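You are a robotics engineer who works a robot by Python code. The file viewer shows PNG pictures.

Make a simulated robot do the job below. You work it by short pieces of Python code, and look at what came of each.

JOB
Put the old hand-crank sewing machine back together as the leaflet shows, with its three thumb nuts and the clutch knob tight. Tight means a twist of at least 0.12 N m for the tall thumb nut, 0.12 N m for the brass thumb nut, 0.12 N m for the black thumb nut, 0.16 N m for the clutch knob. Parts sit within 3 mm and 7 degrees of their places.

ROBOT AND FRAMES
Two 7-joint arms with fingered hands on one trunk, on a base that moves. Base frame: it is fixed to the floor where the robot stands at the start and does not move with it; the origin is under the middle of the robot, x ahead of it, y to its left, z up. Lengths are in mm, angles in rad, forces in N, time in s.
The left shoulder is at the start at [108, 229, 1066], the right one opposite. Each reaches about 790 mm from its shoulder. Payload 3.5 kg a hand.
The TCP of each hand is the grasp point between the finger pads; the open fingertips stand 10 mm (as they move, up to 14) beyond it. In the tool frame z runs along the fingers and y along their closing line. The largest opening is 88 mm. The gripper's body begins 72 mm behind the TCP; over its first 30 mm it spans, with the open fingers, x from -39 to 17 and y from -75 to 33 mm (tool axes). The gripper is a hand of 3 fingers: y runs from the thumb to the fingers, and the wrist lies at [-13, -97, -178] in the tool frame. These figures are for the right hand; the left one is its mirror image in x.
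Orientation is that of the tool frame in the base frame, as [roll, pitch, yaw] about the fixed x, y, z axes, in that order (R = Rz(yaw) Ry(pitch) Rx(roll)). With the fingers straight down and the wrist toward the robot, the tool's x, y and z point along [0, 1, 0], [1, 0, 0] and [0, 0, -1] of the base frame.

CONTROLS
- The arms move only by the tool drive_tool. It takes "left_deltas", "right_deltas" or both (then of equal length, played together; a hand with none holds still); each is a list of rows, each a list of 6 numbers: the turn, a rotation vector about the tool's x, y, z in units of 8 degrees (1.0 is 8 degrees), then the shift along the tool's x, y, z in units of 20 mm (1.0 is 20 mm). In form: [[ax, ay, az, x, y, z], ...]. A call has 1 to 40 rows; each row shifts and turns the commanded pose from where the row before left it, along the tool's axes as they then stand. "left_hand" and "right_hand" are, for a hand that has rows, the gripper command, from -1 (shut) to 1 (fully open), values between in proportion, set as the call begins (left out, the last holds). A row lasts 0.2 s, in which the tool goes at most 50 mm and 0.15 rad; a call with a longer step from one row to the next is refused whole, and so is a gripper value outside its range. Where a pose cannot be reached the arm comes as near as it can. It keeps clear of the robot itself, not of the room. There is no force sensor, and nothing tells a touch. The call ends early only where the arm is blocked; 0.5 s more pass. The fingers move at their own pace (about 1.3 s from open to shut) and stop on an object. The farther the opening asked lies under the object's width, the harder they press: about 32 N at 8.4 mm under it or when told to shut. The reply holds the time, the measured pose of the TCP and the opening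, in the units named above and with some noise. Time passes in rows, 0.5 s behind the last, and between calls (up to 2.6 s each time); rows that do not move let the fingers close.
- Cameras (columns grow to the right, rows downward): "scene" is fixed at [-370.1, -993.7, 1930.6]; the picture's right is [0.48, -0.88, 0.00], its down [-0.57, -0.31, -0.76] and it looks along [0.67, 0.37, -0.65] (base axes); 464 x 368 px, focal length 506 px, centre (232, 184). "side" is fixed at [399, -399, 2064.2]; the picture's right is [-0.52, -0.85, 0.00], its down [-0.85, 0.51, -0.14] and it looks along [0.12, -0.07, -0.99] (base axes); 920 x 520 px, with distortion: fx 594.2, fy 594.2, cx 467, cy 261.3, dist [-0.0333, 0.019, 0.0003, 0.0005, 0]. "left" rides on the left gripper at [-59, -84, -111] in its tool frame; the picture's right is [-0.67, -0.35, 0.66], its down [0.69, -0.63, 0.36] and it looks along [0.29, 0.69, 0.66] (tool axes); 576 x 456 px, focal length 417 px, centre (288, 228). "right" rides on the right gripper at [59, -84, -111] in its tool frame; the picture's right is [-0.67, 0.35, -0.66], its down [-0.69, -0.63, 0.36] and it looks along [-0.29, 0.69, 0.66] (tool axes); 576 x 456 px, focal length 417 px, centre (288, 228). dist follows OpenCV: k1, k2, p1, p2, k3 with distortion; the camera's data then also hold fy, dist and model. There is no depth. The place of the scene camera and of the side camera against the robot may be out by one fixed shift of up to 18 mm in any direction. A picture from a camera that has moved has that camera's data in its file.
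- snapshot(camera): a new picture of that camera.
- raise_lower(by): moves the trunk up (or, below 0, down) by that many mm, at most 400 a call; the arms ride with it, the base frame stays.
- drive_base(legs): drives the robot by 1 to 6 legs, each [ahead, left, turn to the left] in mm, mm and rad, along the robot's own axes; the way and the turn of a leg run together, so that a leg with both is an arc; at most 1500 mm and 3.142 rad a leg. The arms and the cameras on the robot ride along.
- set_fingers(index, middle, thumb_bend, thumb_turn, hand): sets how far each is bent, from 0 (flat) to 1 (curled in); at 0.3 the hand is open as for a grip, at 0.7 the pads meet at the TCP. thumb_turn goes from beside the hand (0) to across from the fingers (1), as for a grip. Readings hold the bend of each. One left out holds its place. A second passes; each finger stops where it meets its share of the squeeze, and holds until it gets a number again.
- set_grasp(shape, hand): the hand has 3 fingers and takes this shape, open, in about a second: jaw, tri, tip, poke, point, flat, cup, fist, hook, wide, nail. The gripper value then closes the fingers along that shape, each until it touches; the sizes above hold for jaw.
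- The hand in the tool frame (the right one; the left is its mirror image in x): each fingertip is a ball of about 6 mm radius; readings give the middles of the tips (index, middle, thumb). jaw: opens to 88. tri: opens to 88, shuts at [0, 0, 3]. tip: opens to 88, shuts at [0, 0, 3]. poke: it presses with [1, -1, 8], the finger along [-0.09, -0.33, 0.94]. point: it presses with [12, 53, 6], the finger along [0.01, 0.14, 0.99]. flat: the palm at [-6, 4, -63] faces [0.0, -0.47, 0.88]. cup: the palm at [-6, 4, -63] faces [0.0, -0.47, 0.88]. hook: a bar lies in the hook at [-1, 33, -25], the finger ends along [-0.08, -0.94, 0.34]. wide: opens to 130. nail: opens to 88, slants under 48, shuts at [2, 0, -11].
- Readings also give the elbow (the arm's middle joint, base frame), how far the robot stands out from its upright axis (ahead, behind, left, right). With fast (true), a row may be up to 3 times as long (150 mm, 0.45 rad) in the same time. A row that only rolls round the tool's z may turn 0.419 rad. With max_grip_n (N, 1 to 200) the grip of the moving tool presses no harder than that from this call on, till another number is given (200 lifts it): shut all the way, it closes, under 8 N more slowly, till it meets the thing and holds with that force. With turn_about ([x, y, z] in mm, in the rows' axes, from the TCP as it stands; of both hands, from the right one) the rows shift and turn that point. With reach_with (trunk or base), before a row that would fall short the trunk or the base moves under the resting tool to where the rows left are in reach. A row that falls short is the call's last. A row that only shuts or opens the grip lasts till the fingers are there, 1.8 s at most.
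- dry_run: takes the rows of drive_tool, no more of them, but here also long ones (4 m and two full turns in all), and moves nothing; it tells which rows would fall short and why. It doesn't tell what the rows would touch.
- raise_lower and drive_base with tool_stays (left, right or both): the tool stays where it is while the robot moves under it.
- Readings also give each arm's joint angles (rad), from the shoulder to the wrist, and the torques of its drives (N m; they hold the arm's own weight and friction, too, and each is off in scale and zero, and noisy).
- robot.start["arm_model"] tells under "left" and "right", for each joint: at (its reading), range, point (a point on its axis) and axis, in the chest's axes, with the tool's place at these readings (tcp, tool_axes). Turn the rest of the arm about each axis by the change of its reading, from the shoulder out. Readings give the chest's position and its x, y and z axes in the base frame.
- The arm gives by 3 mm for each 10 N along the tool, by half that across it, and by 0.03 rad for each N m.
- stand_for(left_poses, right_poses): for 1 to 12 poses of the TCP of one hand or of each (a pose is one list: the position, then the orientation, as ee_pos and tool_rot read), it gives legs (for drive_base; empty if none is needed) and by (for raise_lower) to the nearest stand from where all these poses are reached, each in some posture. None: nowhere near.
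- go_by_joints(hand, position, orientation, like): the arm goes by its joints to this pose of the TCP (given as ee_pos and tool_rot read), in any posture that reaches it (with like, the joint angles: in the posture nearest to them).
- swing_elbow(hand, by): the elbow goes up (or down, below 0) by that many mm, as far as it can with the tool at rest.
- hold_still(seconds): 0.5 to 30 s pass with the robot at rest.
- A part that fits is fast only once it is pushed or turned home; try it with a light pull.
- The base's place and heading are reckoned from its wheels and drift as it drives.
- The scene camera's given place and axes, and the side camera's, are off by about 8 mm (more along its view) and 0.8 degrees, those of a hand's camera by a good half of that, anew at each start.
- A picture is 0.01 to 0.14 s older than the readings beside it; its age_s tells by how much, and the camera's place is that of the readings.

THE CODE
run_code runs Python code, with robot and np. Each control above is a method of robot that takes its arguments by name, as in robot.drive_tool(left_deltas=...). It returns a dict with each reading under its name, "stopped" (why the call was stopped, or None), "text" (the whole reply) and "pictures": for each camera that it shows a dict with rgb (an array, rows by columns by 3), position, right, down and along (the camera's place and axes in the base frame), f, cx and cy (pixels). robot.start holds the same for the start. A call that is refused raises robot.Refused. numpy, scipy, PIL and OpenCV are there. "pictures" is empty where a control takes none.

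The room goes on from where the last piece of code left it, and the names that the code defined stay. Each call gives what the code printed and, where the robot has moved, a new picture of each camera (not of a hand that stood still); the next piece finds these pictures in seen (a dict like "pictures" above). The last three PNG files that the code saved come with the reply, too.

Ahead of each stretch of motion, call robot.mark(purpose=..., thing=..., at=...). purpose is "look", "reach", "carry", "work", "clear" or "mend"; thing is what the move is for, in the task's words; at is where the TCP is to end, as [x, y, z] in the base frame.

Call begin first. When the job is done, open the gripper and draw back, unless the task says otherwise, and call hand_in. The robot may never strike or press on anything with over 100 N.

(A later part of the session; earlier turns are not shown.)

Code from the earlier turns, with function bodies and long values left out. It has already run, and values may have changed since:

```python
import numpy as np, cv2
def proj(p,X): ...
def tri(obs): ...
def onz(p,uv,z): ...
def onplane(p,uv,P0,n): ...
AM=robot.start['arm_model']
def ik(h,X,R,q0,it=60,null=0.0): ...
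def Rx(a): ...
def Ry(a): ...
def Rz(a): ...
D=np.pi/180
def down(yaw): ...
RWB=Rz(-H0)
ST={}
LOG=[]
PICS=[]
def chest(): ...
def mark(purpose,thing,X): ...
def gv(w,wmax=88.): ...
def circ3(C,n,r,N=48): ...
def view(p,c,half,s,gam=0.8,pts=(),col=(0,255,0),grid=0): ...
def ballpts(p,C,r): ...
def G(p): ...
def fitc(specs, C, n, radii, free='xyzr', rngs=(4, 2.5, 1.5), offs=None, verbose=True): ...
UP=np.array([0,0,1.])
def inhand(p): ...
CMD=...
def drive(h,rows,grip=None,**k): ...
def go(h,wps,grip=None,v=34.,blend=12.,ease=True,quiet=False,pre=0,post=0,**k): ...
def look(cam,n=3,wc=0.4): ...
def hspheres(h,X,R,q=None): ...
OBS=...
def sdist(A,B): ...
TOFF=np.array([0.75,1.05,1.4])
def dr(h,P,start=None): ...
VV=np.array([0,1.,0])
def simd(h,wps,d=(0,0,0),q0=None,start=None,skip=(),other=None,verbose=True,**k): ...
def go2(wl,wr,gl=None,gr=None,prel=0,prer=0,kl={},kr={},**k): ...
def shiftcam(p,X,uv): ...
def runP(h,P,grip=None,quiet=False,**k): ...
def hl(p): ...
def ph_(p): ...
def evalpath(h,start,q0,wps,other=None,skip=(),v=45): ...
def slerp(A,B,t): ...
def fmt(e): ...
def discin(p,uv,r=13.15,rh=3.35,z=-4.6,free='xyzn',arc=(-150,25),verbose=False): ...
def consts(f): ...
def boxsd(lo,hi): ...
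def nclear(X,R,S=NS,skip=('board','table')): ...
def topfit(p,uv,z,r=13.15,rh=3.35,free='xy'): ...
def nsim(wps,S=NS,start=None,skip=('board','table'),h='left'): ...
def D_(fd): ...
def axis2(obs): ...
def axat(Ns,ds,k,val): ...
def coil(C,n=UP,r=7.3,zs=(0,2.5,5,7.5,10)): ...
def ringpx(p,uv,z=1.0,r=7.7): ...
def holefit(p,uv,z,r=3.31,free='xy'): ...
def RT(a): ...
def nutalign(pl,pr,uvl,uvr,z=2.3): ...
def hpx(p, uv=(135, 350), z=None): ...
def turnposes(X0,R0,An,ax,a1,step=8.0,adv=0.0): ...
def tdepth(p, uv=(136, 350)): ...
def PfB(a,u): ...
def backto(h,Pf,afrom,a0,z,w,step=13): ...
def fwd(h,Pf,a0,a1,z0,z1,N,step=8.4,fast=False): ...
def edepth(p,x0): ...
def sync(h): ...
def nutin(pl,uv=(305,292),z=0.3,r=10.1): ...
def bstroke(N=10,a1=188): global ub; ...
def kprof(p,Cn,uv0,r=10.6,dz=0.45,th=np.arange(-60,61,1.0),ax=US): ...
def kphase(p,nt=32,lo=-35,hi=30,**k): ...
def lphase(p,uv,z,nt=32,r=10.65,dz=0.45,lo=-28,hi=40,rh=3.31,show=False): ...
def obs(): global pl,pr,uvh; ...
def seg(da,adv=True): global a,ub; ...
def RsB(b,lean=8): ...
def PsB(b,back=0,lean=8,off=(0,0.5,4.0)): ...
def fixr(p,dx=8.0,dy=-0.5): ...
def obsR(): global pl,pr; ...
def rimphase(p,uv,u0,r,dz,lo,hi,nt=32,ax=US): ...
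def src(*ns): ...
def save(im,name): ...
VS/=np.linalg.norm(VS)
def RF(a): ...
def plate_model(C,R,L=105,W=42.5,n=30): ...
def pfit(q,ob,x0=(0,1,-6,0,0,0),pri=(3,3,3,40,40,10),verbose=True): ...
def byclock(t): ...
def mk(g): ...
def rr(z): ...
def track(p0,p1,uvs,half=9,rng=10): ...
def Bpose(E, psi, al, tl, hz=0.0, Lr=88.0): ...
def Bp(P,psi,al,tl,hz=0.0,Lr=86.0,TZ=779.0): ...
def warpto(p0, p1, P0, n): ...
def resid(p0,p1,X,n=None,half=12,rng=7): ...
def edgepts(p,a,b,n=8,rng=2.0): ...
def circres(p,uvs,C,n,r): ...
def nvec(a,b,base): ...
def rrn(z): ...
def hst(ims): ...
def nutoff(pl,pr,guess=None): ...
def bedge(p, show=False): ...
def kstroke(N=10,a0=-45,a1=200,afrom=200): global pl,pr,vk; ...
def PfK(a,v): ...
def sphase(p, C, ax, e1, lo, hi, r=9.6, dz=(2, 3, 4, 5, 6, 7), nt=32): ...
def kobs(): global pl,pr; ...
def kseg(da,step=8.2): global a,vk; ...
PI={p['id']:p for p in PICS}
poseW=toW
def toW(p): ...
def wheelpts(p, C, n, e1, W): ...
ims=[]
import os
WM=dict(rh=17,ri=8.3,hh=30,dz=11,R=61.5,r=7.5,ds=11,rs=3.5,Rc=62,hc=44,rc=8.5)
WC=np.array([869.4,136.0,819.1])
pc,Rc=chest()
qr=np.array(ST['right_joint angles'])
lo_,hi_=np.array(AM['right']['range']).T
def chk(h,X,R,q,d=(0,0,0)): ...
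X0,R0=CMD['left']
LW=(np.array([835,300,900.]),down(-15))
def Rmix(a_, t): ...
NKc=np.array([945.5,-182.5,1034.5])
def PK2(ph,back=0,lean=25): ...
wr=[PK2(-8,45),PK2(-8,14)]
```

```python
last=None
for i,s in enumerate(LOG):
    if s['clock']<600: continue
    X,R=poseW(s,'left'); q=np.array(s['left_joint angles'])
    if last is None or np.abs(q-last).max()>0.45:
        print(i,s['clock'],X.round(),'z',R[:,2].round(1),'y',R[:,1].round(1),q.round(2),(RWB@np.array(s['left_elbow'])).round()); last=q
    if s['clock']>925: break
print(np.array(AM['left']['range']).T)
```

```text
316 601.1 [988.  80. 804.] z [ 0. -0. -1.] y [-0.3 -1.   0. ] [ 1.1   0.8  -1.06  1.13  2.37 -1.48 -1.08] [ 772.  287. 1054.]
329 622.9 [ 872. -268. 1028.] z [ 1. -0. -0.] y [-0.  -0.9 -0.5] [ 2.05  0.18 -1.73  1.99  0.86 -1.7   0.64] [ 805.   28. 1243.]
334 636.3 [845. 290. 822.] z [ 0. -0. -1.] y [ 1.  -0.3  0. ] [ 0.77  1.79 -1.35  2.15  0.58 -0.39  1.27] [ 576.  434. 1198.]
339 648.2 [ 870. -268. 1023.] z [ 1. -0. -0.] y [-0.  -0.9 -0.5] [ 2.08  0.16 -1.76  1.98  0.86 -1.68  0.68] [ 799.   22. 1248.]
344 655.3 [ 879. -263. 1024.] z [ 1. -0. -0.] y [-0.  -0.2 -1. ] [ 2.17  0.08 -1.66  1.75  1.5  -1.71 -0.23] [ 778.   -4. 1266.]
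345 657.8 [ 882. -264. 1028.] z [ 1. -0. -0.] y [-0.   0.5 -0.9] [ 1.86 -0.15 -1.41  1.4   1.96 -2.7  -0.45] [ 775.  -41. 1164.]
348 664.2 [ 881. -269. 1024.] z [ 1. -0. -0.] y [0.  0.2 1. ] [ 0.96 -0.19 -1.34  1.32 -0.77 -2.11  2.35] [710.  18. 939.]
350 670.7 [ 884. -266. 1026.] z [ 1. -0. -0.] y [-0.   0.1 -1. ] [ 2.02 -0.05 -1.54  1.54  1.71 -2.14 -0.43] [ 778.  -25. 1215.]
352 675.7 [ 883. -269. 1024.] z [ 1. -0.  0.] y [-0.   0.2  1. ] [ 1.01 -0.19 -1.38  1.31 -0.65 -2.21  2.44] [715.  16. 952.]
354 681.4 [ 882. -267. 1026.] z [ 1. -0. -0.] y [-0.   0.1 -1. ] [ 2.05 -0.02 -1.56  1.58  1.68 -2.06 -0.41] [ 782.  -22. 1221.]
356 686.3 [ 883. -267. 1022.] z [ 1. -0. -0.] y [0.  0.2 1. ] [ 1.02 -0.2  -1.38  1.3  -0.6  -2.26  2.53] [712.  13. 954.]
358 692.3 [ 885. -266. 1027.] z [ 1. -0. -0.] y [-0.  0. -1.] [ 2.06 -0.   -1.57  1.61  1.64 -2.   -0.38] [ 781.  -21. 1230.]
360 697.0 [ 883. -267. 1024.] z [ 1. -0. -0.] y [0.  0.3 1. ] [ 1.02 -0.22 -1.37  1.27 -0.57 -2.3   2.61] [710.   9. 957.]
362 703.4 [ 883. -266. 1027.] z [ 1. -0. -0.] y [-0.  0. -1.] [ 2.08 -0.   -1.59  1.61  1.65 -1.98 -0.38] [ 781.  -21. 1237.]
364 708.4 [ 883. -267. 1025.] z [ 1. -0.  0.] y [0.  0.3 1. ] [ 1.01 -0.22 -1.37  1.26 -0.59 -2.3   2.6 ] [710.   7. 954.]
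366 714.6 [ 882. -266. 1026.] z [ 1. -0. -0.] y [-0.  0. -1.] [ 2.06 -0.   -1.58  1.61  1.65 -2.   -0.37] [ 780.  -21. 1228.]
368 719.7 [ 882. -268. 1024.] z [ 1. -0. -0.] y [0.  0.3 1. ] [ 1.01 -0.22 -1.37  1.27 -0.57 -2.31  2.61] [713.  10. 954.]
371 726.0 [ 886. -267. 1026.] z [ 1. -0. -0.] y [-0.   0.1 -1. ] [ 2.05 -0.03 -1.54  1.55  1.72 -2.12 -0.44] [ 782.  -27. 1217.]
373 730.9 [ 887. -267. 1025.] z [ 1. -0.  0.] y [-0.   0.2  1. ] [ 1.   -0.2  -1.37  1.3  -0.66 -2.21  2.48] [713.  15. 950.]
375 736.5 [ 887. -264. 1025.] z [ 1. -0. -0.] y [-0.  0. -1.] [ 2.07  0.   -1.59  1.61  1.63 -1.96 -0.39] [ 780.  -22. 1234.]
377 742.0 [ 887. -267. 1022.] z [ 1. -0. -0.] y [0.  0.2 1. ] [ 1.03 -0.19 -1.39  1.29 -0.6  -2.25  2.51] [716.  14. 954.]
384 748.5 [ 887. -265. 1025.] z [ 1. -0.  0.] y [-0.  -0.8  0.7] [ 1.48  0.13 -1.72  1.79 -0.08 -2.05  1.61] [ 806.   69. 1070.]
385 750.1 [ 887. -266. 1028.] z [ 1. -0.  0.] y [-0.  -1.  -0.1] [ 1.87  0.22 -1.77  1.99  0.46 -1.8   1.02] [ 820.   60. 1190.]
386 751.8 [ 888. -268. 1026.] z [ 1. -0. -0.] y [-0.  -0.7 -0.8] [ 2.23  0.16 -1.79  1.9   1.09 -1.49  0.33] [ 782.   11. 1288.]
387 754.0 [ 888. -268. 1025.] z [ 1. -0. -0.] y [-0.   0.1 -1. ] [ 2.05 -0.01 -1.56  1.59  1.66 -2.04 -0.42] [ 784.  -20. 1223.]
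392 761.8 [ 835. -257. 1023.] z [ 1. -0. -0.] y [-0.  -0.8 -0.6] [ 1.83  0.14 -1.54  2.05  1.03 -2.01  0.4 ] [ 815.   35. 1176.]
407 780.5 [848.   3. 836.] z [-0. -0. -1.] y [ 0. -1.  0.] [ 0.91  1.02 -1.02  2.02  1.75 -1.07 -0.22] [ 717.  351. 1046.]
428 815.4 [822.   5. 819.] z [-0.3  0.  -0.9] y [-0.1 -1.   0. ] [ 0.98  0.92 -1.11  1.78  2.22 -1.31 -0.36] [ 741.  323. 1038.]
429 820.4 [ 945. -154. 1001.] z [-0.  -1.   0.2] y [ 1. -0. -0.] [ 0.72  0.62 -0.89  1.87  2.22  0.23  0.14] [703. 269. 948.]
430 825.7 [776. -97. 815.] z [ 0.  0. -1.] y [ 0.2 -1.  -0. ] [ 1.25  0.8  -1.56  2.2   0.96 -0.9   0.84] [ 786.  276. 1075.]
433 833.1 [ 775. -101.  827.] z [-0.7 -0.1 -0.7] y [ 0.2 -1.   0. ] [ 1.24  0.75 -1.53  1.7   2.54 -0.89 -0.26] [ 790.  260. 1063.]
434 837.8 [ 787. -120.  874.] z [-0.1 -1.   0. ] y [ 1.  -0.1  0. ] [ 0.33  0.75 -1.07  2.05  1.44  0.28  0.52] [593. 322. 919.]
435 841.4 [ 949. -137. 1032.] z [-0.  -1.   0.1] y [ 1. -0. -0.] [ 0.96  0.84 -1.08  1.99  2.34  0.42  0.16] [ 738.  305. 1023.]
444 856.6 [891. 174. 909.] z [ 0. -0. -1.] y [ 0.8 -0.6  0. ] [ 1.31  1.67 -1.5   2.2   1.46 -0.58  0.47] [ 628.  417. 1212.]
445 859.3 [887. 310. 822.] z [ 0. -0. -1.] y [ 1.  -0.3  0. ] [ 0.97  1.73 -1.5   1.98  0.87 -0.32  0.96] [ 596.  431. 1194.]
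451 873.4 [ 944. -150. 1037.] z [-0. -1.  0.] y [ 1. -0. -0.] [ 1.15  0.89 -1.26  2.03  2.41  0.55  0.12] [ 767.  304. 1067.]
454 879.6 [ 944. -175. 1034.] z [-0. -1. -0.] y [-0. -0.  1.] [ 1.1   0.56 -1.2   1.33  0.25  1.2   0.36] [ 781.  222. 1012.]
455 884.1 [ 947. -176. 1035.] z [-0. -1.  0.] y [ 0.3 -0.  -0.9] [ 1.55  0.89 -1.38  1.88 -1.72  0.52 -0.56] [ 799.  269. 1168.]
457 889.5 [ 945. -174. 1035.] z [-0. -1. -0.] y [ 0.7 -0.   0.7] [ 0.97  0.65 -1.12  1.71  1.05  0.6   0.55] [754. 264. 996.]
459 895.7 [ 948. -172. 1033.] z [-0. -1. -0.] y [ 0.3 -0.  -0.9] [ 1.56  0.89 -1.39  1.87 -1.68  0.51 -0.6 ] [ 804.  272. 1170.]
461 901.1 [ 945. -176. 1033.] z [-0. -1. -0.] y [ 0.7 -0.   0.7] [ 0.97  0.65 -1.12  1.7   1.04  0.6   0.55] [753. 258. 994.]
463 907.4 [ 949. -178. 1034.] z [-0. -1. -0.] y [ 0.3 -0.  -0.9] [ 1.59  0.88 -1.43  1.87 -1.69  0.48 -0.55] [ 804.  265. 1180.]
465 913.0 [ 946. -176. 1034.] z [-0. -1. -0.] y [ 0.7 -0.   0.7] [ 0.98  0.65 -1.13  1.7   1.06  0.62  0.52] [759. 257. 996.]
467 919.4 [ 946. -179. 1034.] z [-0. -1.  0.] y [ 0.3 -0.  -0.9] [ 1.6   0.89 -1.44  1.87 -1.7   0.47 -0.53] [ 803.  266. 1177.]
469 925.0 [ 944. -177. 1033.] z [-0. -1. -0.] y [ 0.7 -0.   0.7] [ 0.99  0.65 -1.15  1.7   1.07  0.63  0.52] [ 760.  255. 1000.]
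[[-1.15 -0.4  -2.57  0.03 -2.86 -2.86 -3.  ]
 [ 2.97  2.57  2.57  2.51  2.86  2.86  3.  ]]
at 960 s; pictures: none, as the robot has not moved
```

```python
LW=(np.array([845,290,895.]),down(-20))
Rm=slerp(RF(-90),down(-72),0.45)
cands=[[(X0+VS*22,R0),((942,-135,1028),RF(30)),((935,-115,1012),RF(-55)),((920,-70,990),Rm),((900,30,955),down(-72)),LW],
       [(X0+VS*22,R0),((940,-130,1025),RF(20)),((925,-85,1000),Rx(25*D)@RF(-50)),((900,30,955),down(-66)),LW],
       [(X0+VS*22,R0),((935,-120,1015),RF(20)),((915,-60,975),Rx(40*D)@RF(-45)),((885,80,930),down(-55)),LW]]
for wl in cands:
    P,Q=simd('left',wl,v=45,wrot=330,skip=('fplate',)); print(np.round(Q[::4],2))
    if len(P)<=40: print(dr('left',P)['text'][:300])
```

```text
left rows 44 err 20.6 dq 0.79 m 0.03 min|q6| 0.15 q [ 2.11  1.99 -2.54  2.11 -1.59  0.39  2.97] elb [ 536.  433. 1231.] 
    clear [(9.2, 'fpin', 0, 0), (26.1, 'crank', 12, 19), (6.5, 'door', 19, 43)] 
[[ 1.46  0.6  -1.26  1.13 -0.79  1.59 -0.84]
 [ 1.39  0.55 -1.27  1.01 -0.64  1.8  -0.67]
 [ 1.29  0.54 -1.27  1.   -0.38  1.8  -0.33]
 [ 1.18  0.6  -1.28  1.17 -0.01  1.57  0.05]
 [ 1.09  0.7  -1.31  1.43  0.41  1.25  0.35]
 [ 1.03  0.81 -1.31  1.7   0.91  0.9   0.53]
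 [ 1.16  1.02 -1.39  1.91  1.29  0.49  0.7 ]
 [ 1.79  1.13 -1.97  1.94  0.89  0.31  1.37]
 [ 2.17  1.06 -2.38  1.95  0.49  0.38  1.43]
 [ 2.32  1.11 -2.54  2.09 -0.18  0.19  1.86]
 [ 2.17  1.75 -2.54  2.17 -1.52  0.33  2.97]]
left rows 39 err 20.6 dq 1.18 m 0.03 min|q6| 0.11 q [ 2.11  1.99 -2.54  2.11 -1.59  0.39  2.97] elb [ 536.  433. 1231.] 
    clear [(9.1, 'fpin', 0, 0), (6.5, 'door', 19, 38)] 
[[ 1.46  0.6  -1.26  1.13 -0.79  1.59 -0.84]
 [ 1.39  0.56 -1.27  1.01 -0.64  1.8  -0.67]
 [ 1.29  0.54 -1.27  1.01 -0.39  1.8  -0.34]
 [ 1.18  0.6  -1.28  1.18 -0.02  1.58  0.04]
 [ 1.11  0.83 -1.32  1.58  0.47  1.04  0.35]
 [ 1.07  1.01 -1.29  1.89  1.03  0.52  0.49]
 [ 1.33  1.21 -1.48  2.03  1.18  0.18  0.73]
 [ 2.09  1.16 -2.28  2.04  0.73  0.22  1.13]
 [ 2.3   1.2  -2.54  2.16 -1.15  0.11  2.92]
 [ 2.14  1.87 -2.54  2.15 -1.55  0.36  2.97]]
every row is in reach
left fingertips at the last pose, as now bent (base frame): [[861.0, -279.0, 891.0], [866.0, -262.0, 893.0], [847.0, -251.0, 893.0]]
left rows 36 err 0.2 dq 0.21 m 0.24 min|q6| 0.05 q [ 1.33  1.96 -1.75  2.22  1.25 -0.39  0.61] elb [ 545.  432. 1240.] 
    clear [(9.1, 'fpin', 0, 0), (36.0, 'leaflet', 12, 8), (8.1, 'door', 19, 34)] 
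[[ 1.46  0.6  -1.26  1.13 -0.79  1.59 -0.84]
 [ 1.39  0.57 -1.27  1.02 -0.64  1.8  -0.68]
 [ 1.28  0.56 -1.27  1.02 -0.4   1.81 -0.36]
 [ 1.16  0.62 -1.29  1.18 -0.05  1.61  0.  ]
 [ 1.11  0.89 -1.35  1.62  0.42  1.02  0.31]
 [ 1.12  1.1  -1.35  1.94  0.93  0.44  0.49]
 [ 1.27  1.29 -1.41  2.1   1.46 -0.05  0.45]
 [ 1.52  1.43 -1.6   2.18  1.59 -0.51  0.37]
 [ 1.42  1.79 -1.69  2.28  1.35 -0.51  0.55]]
every row is in reach
left fingertips at the last pose, as now bent (base frame): [[861.0, -279.0, 891.0], [866.0, -262.0, 893.0], [847.0, -251.0, 893.0]]
at 960 s; pictures: scene, side
```

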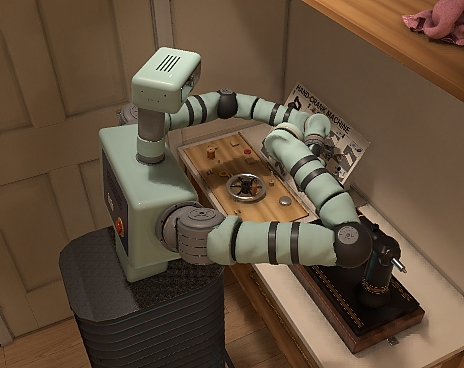

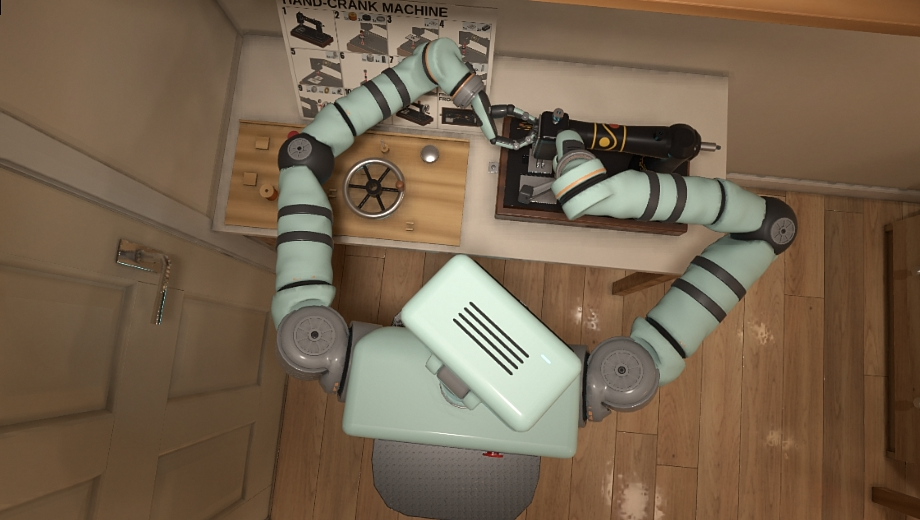

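```python
LW=(np.array([838,268,890.]),down(-8))
wl=[(X0+VS*22,R0),((935,-120,1015),RF(20)),((915,-60,975),Rx(40*D)@RF(-45)),((885,80,930),down(-55)),LW]
Pl,Ql=simd('left',wl,v=45,skip=('fplate',))
P2,Q2=simd('left',[((838.3,251.5,800),down(0)),((838.3,251.5,782.5),down(0)),((836,240,800),down(-3)),((795,50.5,802),down(-50)),((795,50.5,792),down(-50))],start=Pl[-1],q0=Ql[-1],skip=('board','table','wheel','crank')); print(Q2[::3].round(2))
wr=[PK2(-8,50),PK2(-8,18)]
Pr,Qr=simd('right',wr,v=22)
for pre in (14,18,22):
    Pr2=[CMD['right']]*pre+Pr; Pr2+= [Pr2[-1]]*(len(Pl)-len(Pr2))
    print(pre,len(Pr2),min(sdist(hspheres('left',*A_),hspheres('right',*B_)) for A_,B_ in zip(Pl,Pr2)))
```

```text
left rows 37 err 0.2 dq 0.23 m 0.15 min|q6| 0.03 q [ 1.22  1.92 -1.64  2.35  0.82 -0.62  1.35] elb [ 555.  432. 1235.] 
    clear [(9.1, 'fpin', 0, 0), (36.0, 'leaflet', 12, 8), (7.7, 'door', 19, 35)] 
left rows 15 err 0.1 dq 0.2 m 0.14 min|q6| 0.64 q [ 1.24  1.22 -1.81  2.33  0.44 -0.76  1.37] elb [ 720.  373. 1126.] 
    clear [(6.6, 'door', 19, 1)] 
[[ 1.2   1.89 -1.65  2.35  0.75 -0.64  1.43]
 [ 1.03  1.63 -1.69  2.25  0.38 -0.83  1.94]
 [ 1.07  1.57 -1.71  2.32  0.37 -0.82  1.79]
 [ 1.14  1.45 -1.75  2.36  0.39 -0.8   1.6 ]
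 [ 1.24  1.28 -1.8   2.36  0.45 -0.78  1.41]]
right rows 11 err 0.2 dq 0.1 m 0.22 min|q6| 2.18 q [ 1.76  0.65 -1.23  1.74  2.07 -2.44  2.11] elb [ 813. -389. 1212.] 
    clear [(11.3, 'head', 0, 4), (5.0, 'fplate', 0, 10)] 
14 37 76.40855588301297
18 37 76.40855588301297
22 37 76.40855588301297
at 960 s; pictures: none, as the robot has not moved
```

```python
mark('clear','black thumb nut',LW[0])
drive('left',[[0]*6],grip=gv(32)); print(sync('left'))
X0,R0=CMD['left']; wl[0]=(X0+VS*22,R0)
Pl,Ql=simd('left',wl,v=45,skip=('fplate',))
assert len(Pl)<=40 and 'every row is in reach' in dr('left',Pl)['text']
mark('reach','black thumb nut',wr[-1][0])
go2(wl,wr,gr=gv(32),prer=14,kl=dict(v=45),kr=dict(v=22))
pr=look('right'); pl=look('left')
save(view(pr,(280,300),120,4,0.6,pts=[circ3(NKc+VS*2.5,VS,10,24)]),'a.png')
```

```text
(array([0.3, 0. , 0.3]), array([ 0., -0.,  0.]))
left rows 37 err 0.2 dq 0.23 m 0.15 min|q6| 0.03 q [ 1.15  1.93 -1.57  2.36  0.82 -0.61  1.35] elb [ 556.  431. 1236.] 
    clear [(8.9, 'fpin', 0, 0), (36.0, 'leaflet', 12, 8), (8.8, 'door', 19, 35)] 
left t 970.1 cmd [838. 268. 890.] rd [ 0.  -0.9  0.5] G [ 0.7 -1.6  0.6] rot [-0.1  0.  -0.3] w 33.3 F [ 1.4 -0.6 -1.9] t567 [ 0.08 -0.04 -0.02]
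     elb [ 553.  429. 1240.] q [ 0.85  1.94 -1.25  2.36  0.85 -0.61  1.35]
right t 970.1 cmd [ 948.2 -173.9 1052.9] rd [-0.2  2.7  0.1] G [0.3 1.  1.2] rot [-0.3  0.   0. ] w 29.1 tq [13.35, 4.21, 5.75, -0.64, -0.29, -0.15, 0.03]
     elb [ 814. -389. 1214.] q [ 1.78  0.65 -1.24  1.75  2.09 -2.44  2.12]
at 970 s; pictures: scene, right, left, side, a.png
```

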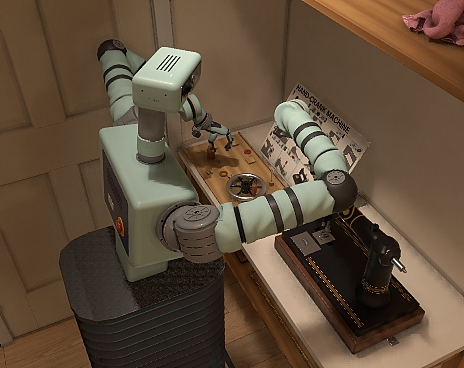

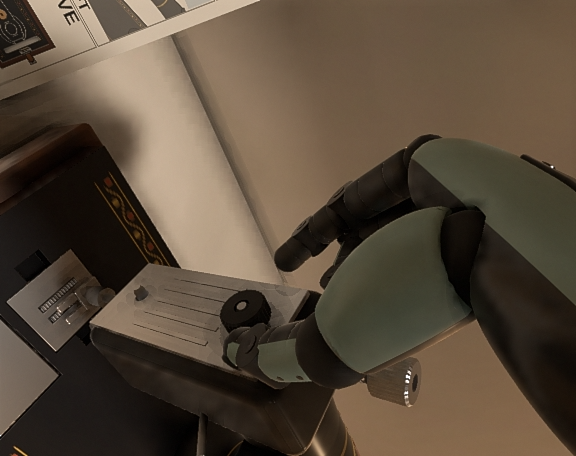

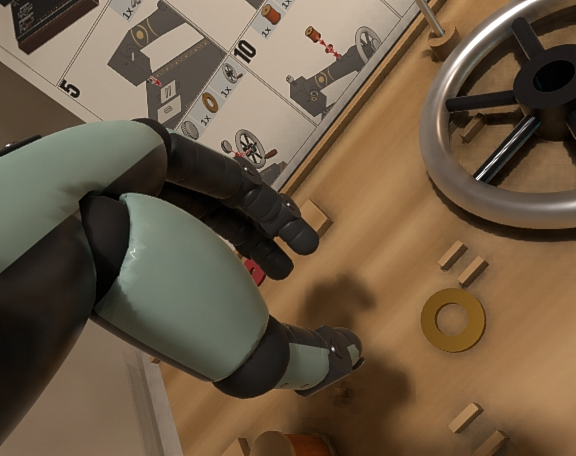

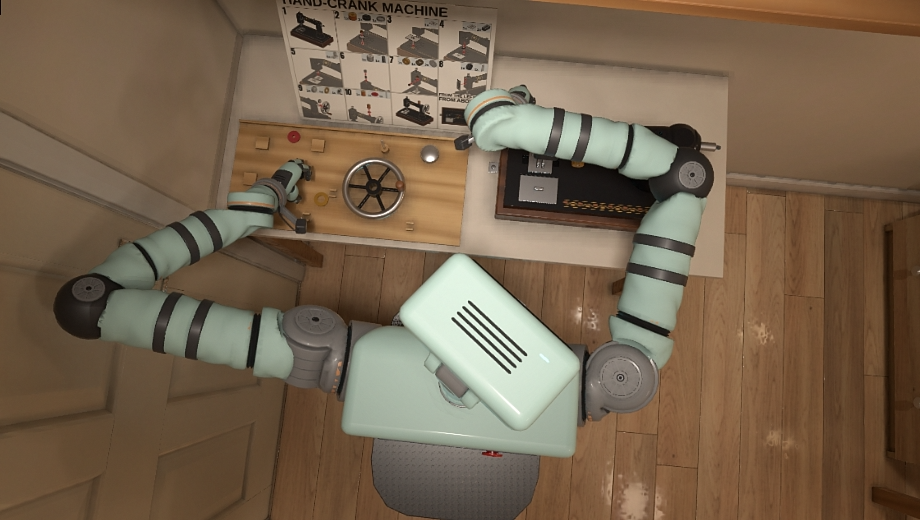

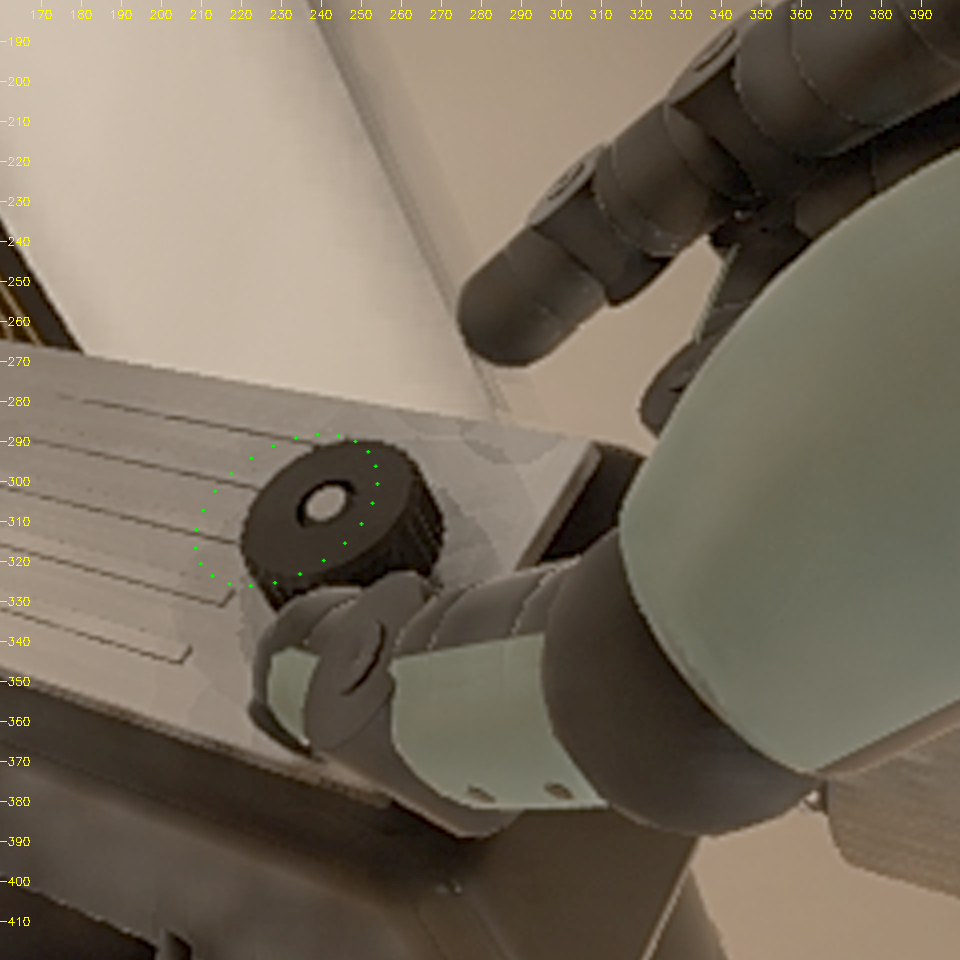

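```python
p=fixr(pr); q=inhand(p)
C0=onplane(p,(241,305.5),np.array([0,-180.,0]),VV)
f=fitc([(p,0,{}),(p,1,{})],C0,VS,[10.0,3.31],free='xyz',rngs=(3,2,1.2)); print(C0,f['C'])
f2=fitc([(p,0,{}),(p,1,{})],C0,VS,[10.0,3.31],free='xzr',rngs=(3,2,1.2)); print(f2['C'],f2['r'])
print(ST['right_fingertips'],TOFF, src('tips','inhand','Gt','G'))
tp=np.array(ST['right_fingertips'])+np.array(TOFF)*[-1,1,1]
save(view(q,(270,300),80,6,0.5,pts=[tp]+[ballpts(q,t_,6) for t_ in tp]) if False else view(q,(270,300),80,6,0.5,pts=[tp]+[circ3(t_,q['position']-t_,6,24) for t_ in tp]),'a.png')
Xg,Rg=G(pr)[:2]; print('G',Xg,'nut in tool',Rg.T@(C0-Xg), 'cmd',CMD['right'][0])
```

```text
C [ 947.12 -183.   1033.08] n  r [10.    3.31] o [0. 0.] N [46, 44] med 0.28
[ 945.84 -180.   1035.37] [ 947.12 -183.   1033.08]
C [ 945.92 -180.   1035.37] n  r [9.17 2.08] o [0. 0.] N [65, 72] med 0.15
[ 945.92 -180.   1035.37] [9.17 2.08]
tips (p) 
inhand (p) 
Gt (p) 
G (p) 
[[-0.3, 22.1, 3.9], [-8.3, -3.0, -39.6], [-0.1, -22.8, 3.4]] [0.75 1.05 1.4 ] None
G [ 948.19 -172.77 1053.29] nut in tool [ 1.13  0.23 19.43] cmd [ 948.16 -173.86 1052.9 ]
at 970 s; pictures: a.png
```

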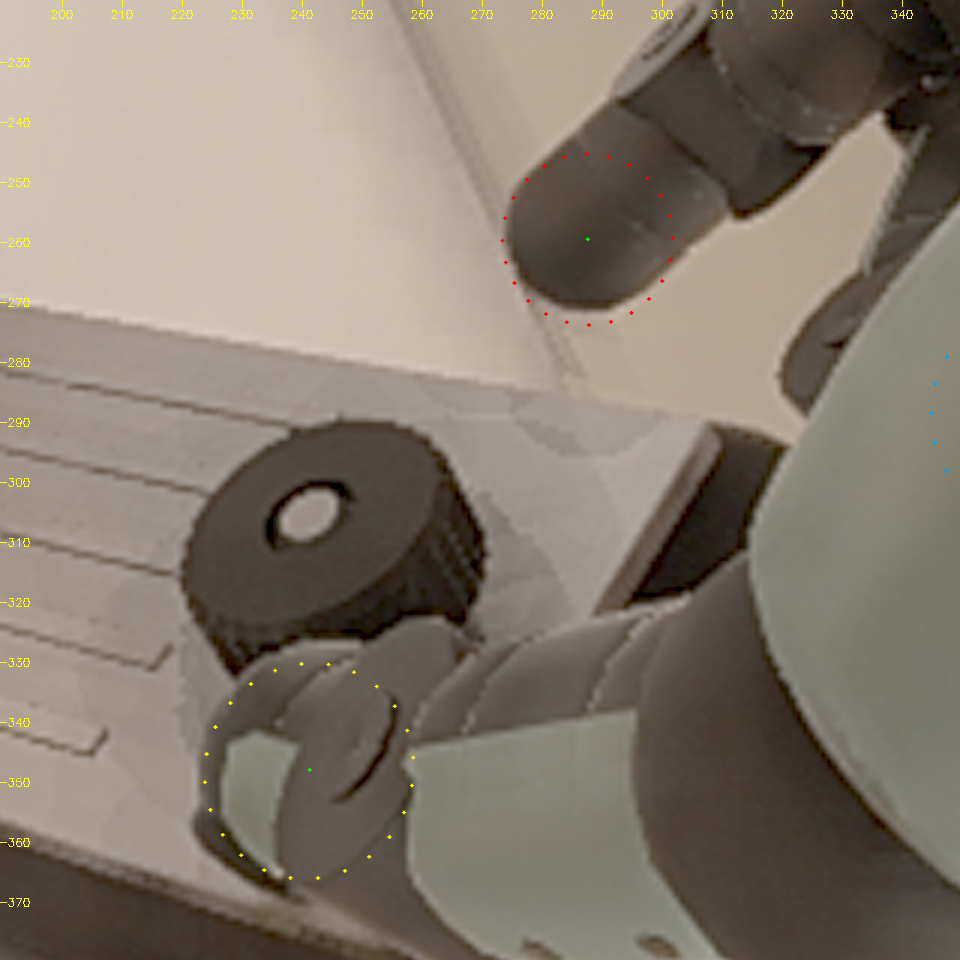

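```python
NKc=np.array([945.8,-183.0,1035.2])
def PK2(ph,back=0,lean=25):
    R=Rz(-0.5*D)@Ry(-ph*D)@Rx(-lean*D)@down(0); return (NKc-R@np.array([-0.8,0.5,4.2+back])-np.array([0,1.0,0.3]),R)
go('right',[PK2(-8)],v=8)
ims=[]
def nobs():
    global pr
    pr=look('right'); p=fixr(pr); c=proj(p,np.array([945.84,-180,1035.37])).ravel()
    print('w',ST['right_width'],ST['right_fingertips'][0],ST['right_fingertips'][2],'G-cmd',(G(pr)[0]-CMD['right'][0]).round(1),ST['right_joint torques'])
    ims.append(view(p,c+[8,0],36,6,0.45,pts=[np.array([945.84,-180,1035.37])]))
nobs()
save(hst(ims),'a.png')
```

```text
right t 971.5 cmd [ 945.8 -181.5 1038.4] rd [-2.3  0.6  0.3] G [-0.6 -0.9  0.5] rot [-0.3  0.   0. ] w 29.1 tq [12.79, 4.64, 6.32, -0.25, -0.33, -0.14, 0.01]
w 29.1 [-0.3, 22.1, 3.9] [-0.1, -22.8, 3.4] G-cmd [-0.9 -0.1  0.2] [12.79, 4.64, 6.32, -0.25, -0.33, -0.14, 0.01]
at 971 s; pictures: scene, right, side, a.png
```

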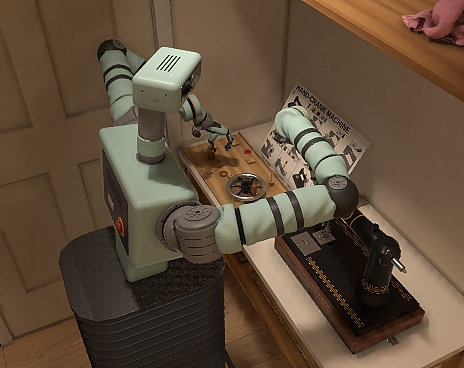

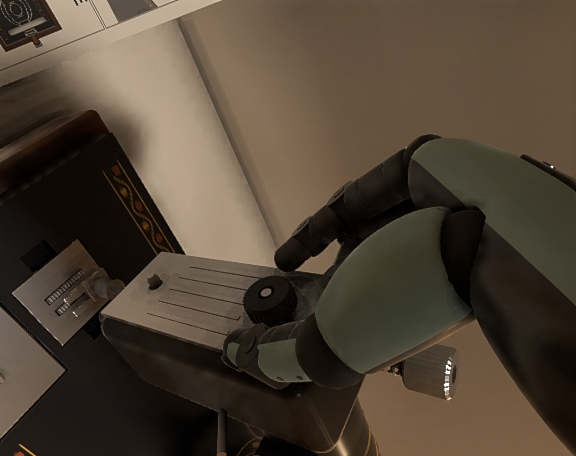

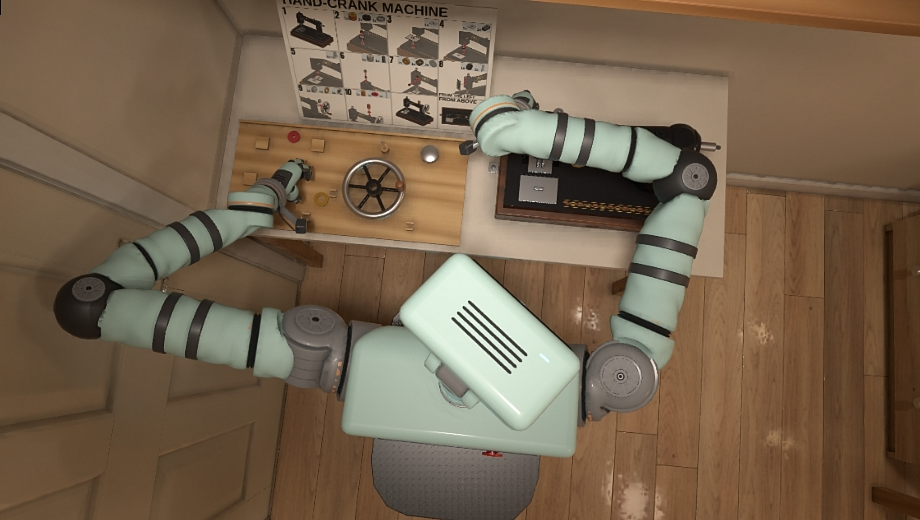

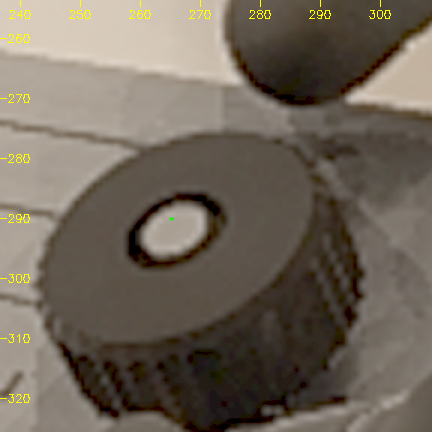

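```python
mark('work','black thumb nut',PK2(10)[0])
ims=[]
def nobs():
    global pr
    pr=look('right'); p=fixr(pr); c=proj(p,np.array([945.84,-180.5,1035.])).ravel()
    g=cv2.GaussianBlur(pr['rgb'].astype(np.float32).mean(2),(0,0),1.5); x0,y0=int(c[0])-9,int(c[1])-9; w_=g[y0:y0+19,x0:x0+19]; m=np.maximum(w_-(w_.max()+np.median(w_))/2,0); yy,xx=np.mgrid[:19,:19]; uv=np.array([x0+(m*xx).sum()/m.sum(),y0+(m*yy).sum()/m.sum()])
    p2,e=shiftcam(p,np.array([945.84,-180.3,1035.]),uv)
    ph=[sphase(p2,np.array([945.84,-180.7,1035.]),-VS,np.array([-np.cos(t_*D),0,np.sin(t_*D)]),-25,25) for t_ in (67.5,)]
    print('w',ST['right_width'],ST['right_fingertips'][0],ST['right_fingertips'][2],'G-cmd',(G(pr)[0]-CMD['right'][0]).round(1),'e',e.round(1),'phase',ph,ST['right_joint torques'])
    ims.append(view(p,c+[8,6],32,6,0.45))
nobs()
drive('right',[[0]*6],grip=-1,max_grip_n=32); nobs()
runP('right',[PK2(x_) for x_ in (-5.5,-3)],quiet=True); nobs()
runP('right',[PK2(x_) for x_ in (-0.5,2)],quiet=True); nobs()
save(hst(ims),'a.png')
```

```text
w 29.1 [-0.3, 22.1, 3.9] [-0.1, -22.8, 3.4] G-cmd [-0.9 -0.1  0.2] e [ 0.2  0.5 -0.4] phase [(2.2, 0.1)] [12.79, 4.64, 6.32, -0.25, -0.33, -0.14, 0.01]
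w 8.9 [-0.5, 12.9, 3.6] [-0.1, -11.9, 2.3] G-cmd [-0.6 -0.1 -0. ] e [ 0.2  0.4 -0.2] phase [(0.7, 0.3)] [13.32, 3.93, 6.4, -0.08, -0.12, -0.12, 0.02]
w 8.8 [-0.5, 12.9, 3.6] [-0.1, -11.9, 2.3] G-cmd [-0.7  0.4  0.3] e [ 0.2  0.4 -0.2] phase [(6.5, 0.2)] [13.94, 4.11, 5.9, -0.06, -0.15, -0.24, 0.01]
w 8.8 [1.0, 13.2, 3.7] [-0.2, -11.9, 2.2] G-cmd [-0.7  0.4  0.4] e [ 0.4  0.7 -0.5] phase [(10.9, 0.1)] [13.15, 4.49, 6.44, -0.85, -0.59, -0.51, -0.03]
at 974 s; pictures: scene, right, side, a.png
```

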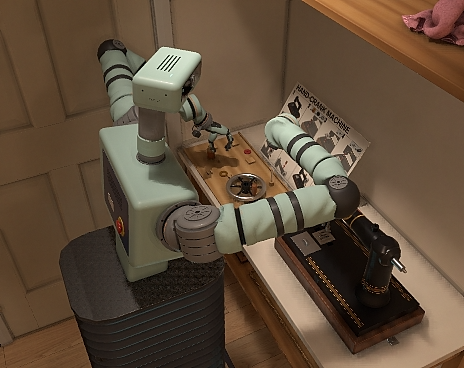

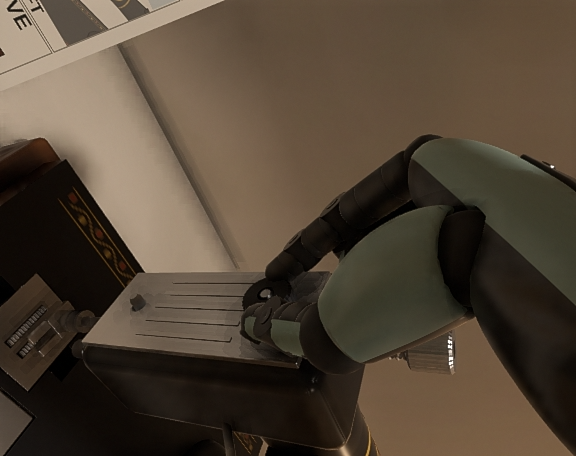

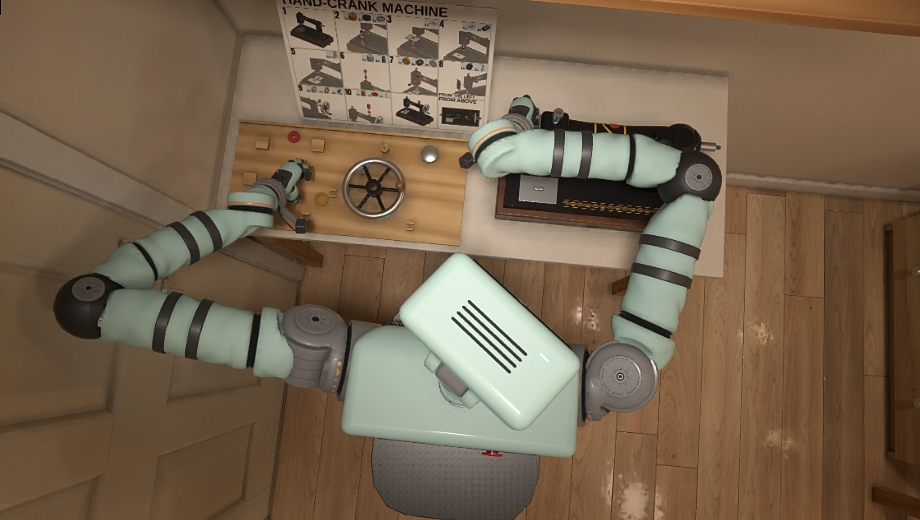

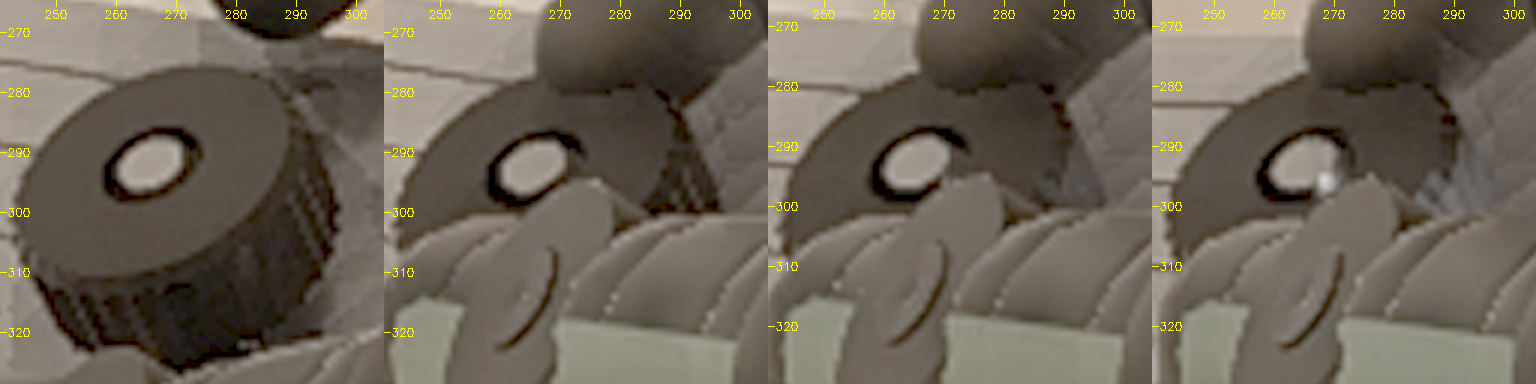

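```python
pbefore=[p for p in PICS if p['cam']=='right'][-4]
runP('right',[PK2(x_) for x_ in (5,8)],quiet=True); nobs()
runP('right',[PK2(x_) for x_ in (11,14)],quiet=True); nobs()
runP('right',[PK2(x_) for x_ in (17,20)],quiet=True); nobs()
def nphase(pr,ts=(-10,0,10,30,50,70,90,100)):
    p=fixr(pr); c=proj(p,np.array([945.84,-180.5,1035.])).ravel()
    g=cv2.GaussianBlur(pr['rgb'].astype(np.float32).mean(2),(0,0),1.5); x0,y0=int(c[0])-9,int(c[1])-9; w_=np.minimum(g[y0:y0+19,x0:x0+19],np.percentile(g[y0:y0+19,x0:x0+19],92)); m=np.maximum(w_-(w_.max()+np.median(w_))/2,0); yy,xx=np.mgrid[:19,:19]; uv=np.array([x0+(m*xx).sum()/m.sum(),y0+(m*yy).sum()/m.sum()])
    p2,e=shiftcam(p,np.array([945.84,-180.3,1035.]),uv); out=[]
    for t_ in ts:
        ph,am=sphase(p2,np.array([945.84,-180.7,1035.]),-VS,np.array([-np.cos(t_*D),0,np.sin(t_*D)]),-20,20,dz=(1.5,2.5,3.5,4.5,5.5)); out.append((t_,round((ph-t_)%11.25,1),am))
    return out
print(nphase(pbefore))
save(hst(ims[-4:]),'a.png')
```

```text
w 8.8 [1.0, 13.2, 3.7] [-1.2, -10.8, 2.3] G-cmd [-0.1  0.3 -0.1] e [ 0.1  0.2 -0.2] phase [(5.7, 0.2)] [13.38, 4.33, 6.08, 0.14, -0.37, -0.46, 0.05]
w 8.9 [1.0, 13.2, 3.7] [-1.2, -10.8, 2.3] G-cmd [-0.1  0.5 -0.2] e [-0. -0. -0.] phase [(4.1, 0.2)] [13.3, 4.09, 6.17, -0.12, -0.33, -0.33, 0.05]
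w 8.8 [-0.2, 13.0, 3.6] [0.1, -11.0, 1.7] G-cmd [-0.4  0.2 -0.1] e [-0.  -0.1  0.1] phase [(5.2, 0.3)] [12.48, 3.67, 6.09, -0.92, -0.65, -0.63, 0.06]
[(-10, 6.1, 1.2), (0, 5.0, 1.3), (10, 3.8, 1.1), (30, 3.2, 0.5), (50, 7.9, 0.1), (70, 1.0, 0.3), (90, 6.2, 1.2), (100, 5.7, 1.9)]
at 977 s; pictures: scene, right, side, a.png
```

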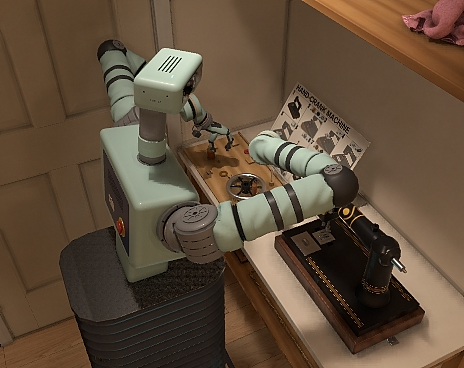

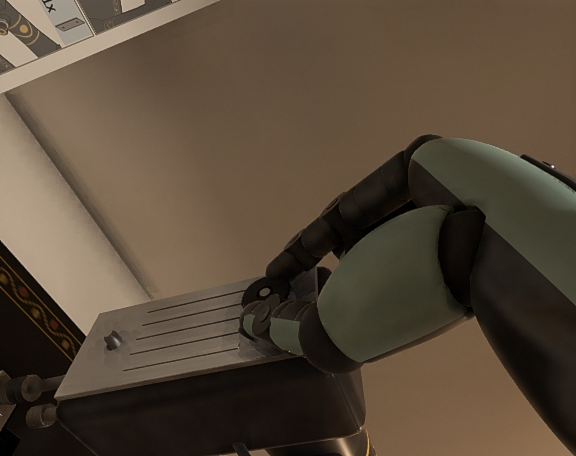

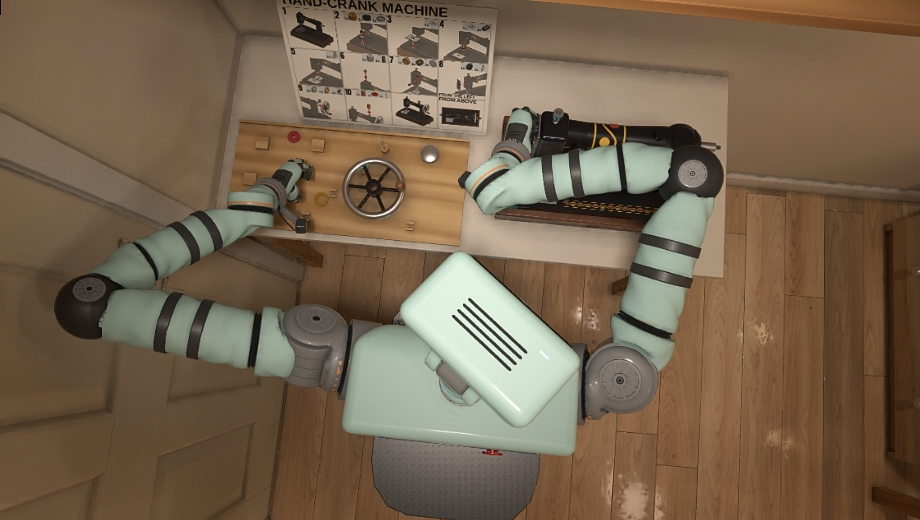

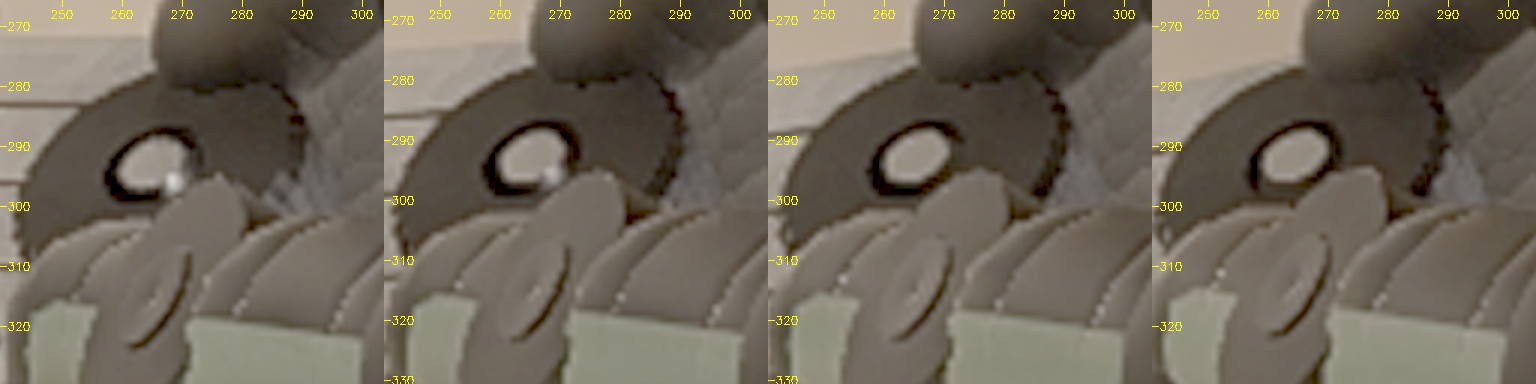

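```python
for p in [p for p in PICS if p['cam']=='right'][-6:]: print(nphase(p,(60,70,80,90)))
mark('clear','black thumb nut',PK2(20,30)[0])
drive('right',[[0]*6],grip=gv(36)); print(sync('right'))
pr=look('right',n=8); print(nphase(pr,(-30,-20,-10,0,10,30,50,60,70,80,90))); print(nphase(pbefore,(-30,-20,-10,0,10,30,50,60,70,80,90,100)))
def unwrap(pr):
    p=fixr(pr); c=proj(p,np.array([945.84,-180.5,1035.])).ravel()
    g=cv2.GaussianBlur(pr['rgb'].astype(np.float32).mean(2),(0,0),1.5); x0,y0=int(c[0])-9,int(c[1])-9; w_=np.minimum(g[y0:y0+19,x0:x0+19],np.percentile(g[y0:y0+19,x0:x0+19],92)); m=np.maximum(w_-(w_.max()+np.median(w_))/2,0); yy,xx=np.mgrid[:19,:19]; uv=np.array([x0+(m*xx).sum()/m.sum(),y0+(m*yy).sum()/m.sum()])
    p2,e=shiftcam(p,np.array([945.84,-180.3,1035.]),uv)
    th,dv=np.meshgrid(np.arange(-50,120,0.15)*D,np.arange(-2,9,0.06))
    P_=np.array([945.84,-180.7,1035.])+9.6*np.stack([-np.cos(th),0*th,np.sin(th)],-1)-dv[...,None]*VS
    u=proj(p2,P_.reshape(-1,3)).reshape(th.shape+(2,)).astype(np.float32); im=cv2.remap(pr['rgb'],u[...,0],u[...,1],cv2.INTER_CUBIC)
    return np.clip(255*(im/90.)**0.7,0,255).astype(np.uint8)
save(np.vstack([unwrap(pbefore),unwrap(pr)]),'a.png')
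```

```text
[(60, 8.9, 0.1), (70, 8.3, 0.3), (80, 6.7, 0.7), (90, 5.5, 1.4)]
[(60, 7.5, 0.2), (70, 1.8, 0.5), (80, 0.5, 0.5), (90, 9.1, 0.1)]
[(60, 2.0, 0.0), (70, 4.7, 0.5), (80, 3.0, 0.9), (90, 1.7, 1.1)]
[(60, 3.0, 0.4), (70, 4.3, 0.3), (80, 5.5, 0.7), (90, 5.0, 1.0)]
[(60, 10.0, 0.8), (70, 10.5, 0.9), (80, 11.2, 1.3), (90, 11.0, 1.1)]
[(60, 6.0, 0.5), (70, 6.6, 1.3), (80, 6.0, 1.5), (90, 6.3, 0.5)]
(array([-0.7, -0. ,  0. ]), array([-0.1, -0.1,  0. ]))
[(-30, 9.5, 1.1), (-20, 4.5, 1.2), (-10, 3.2, 3.7), (0, 2.7, 6.2), (10, 2.2, 8.0), (30, 1.4, 5.4), (50, 0.3, 0.7), (60, 10.8, 0.9), (70, 10.7, 1.4), (80, 10.5, 1.0), (90, 9.4, 0.3)]
[(-30, 9.6, 0.5), (-20, 7.4, 0.5), (-10, 6.1, 1.2), (0, 5.0, 1.3), (10, 3.8, 1.1), (30, 3.2, 0.5), (50, 7.9, 0.1), (60, 1.6, 0.2), (70, 1.0, 0.3), (80, 6.8, 0.2), (90, 6.2, 1.2), (100, 5.7, 1.9)]
at 978 s; pictures: scene, right, side, a.png
```

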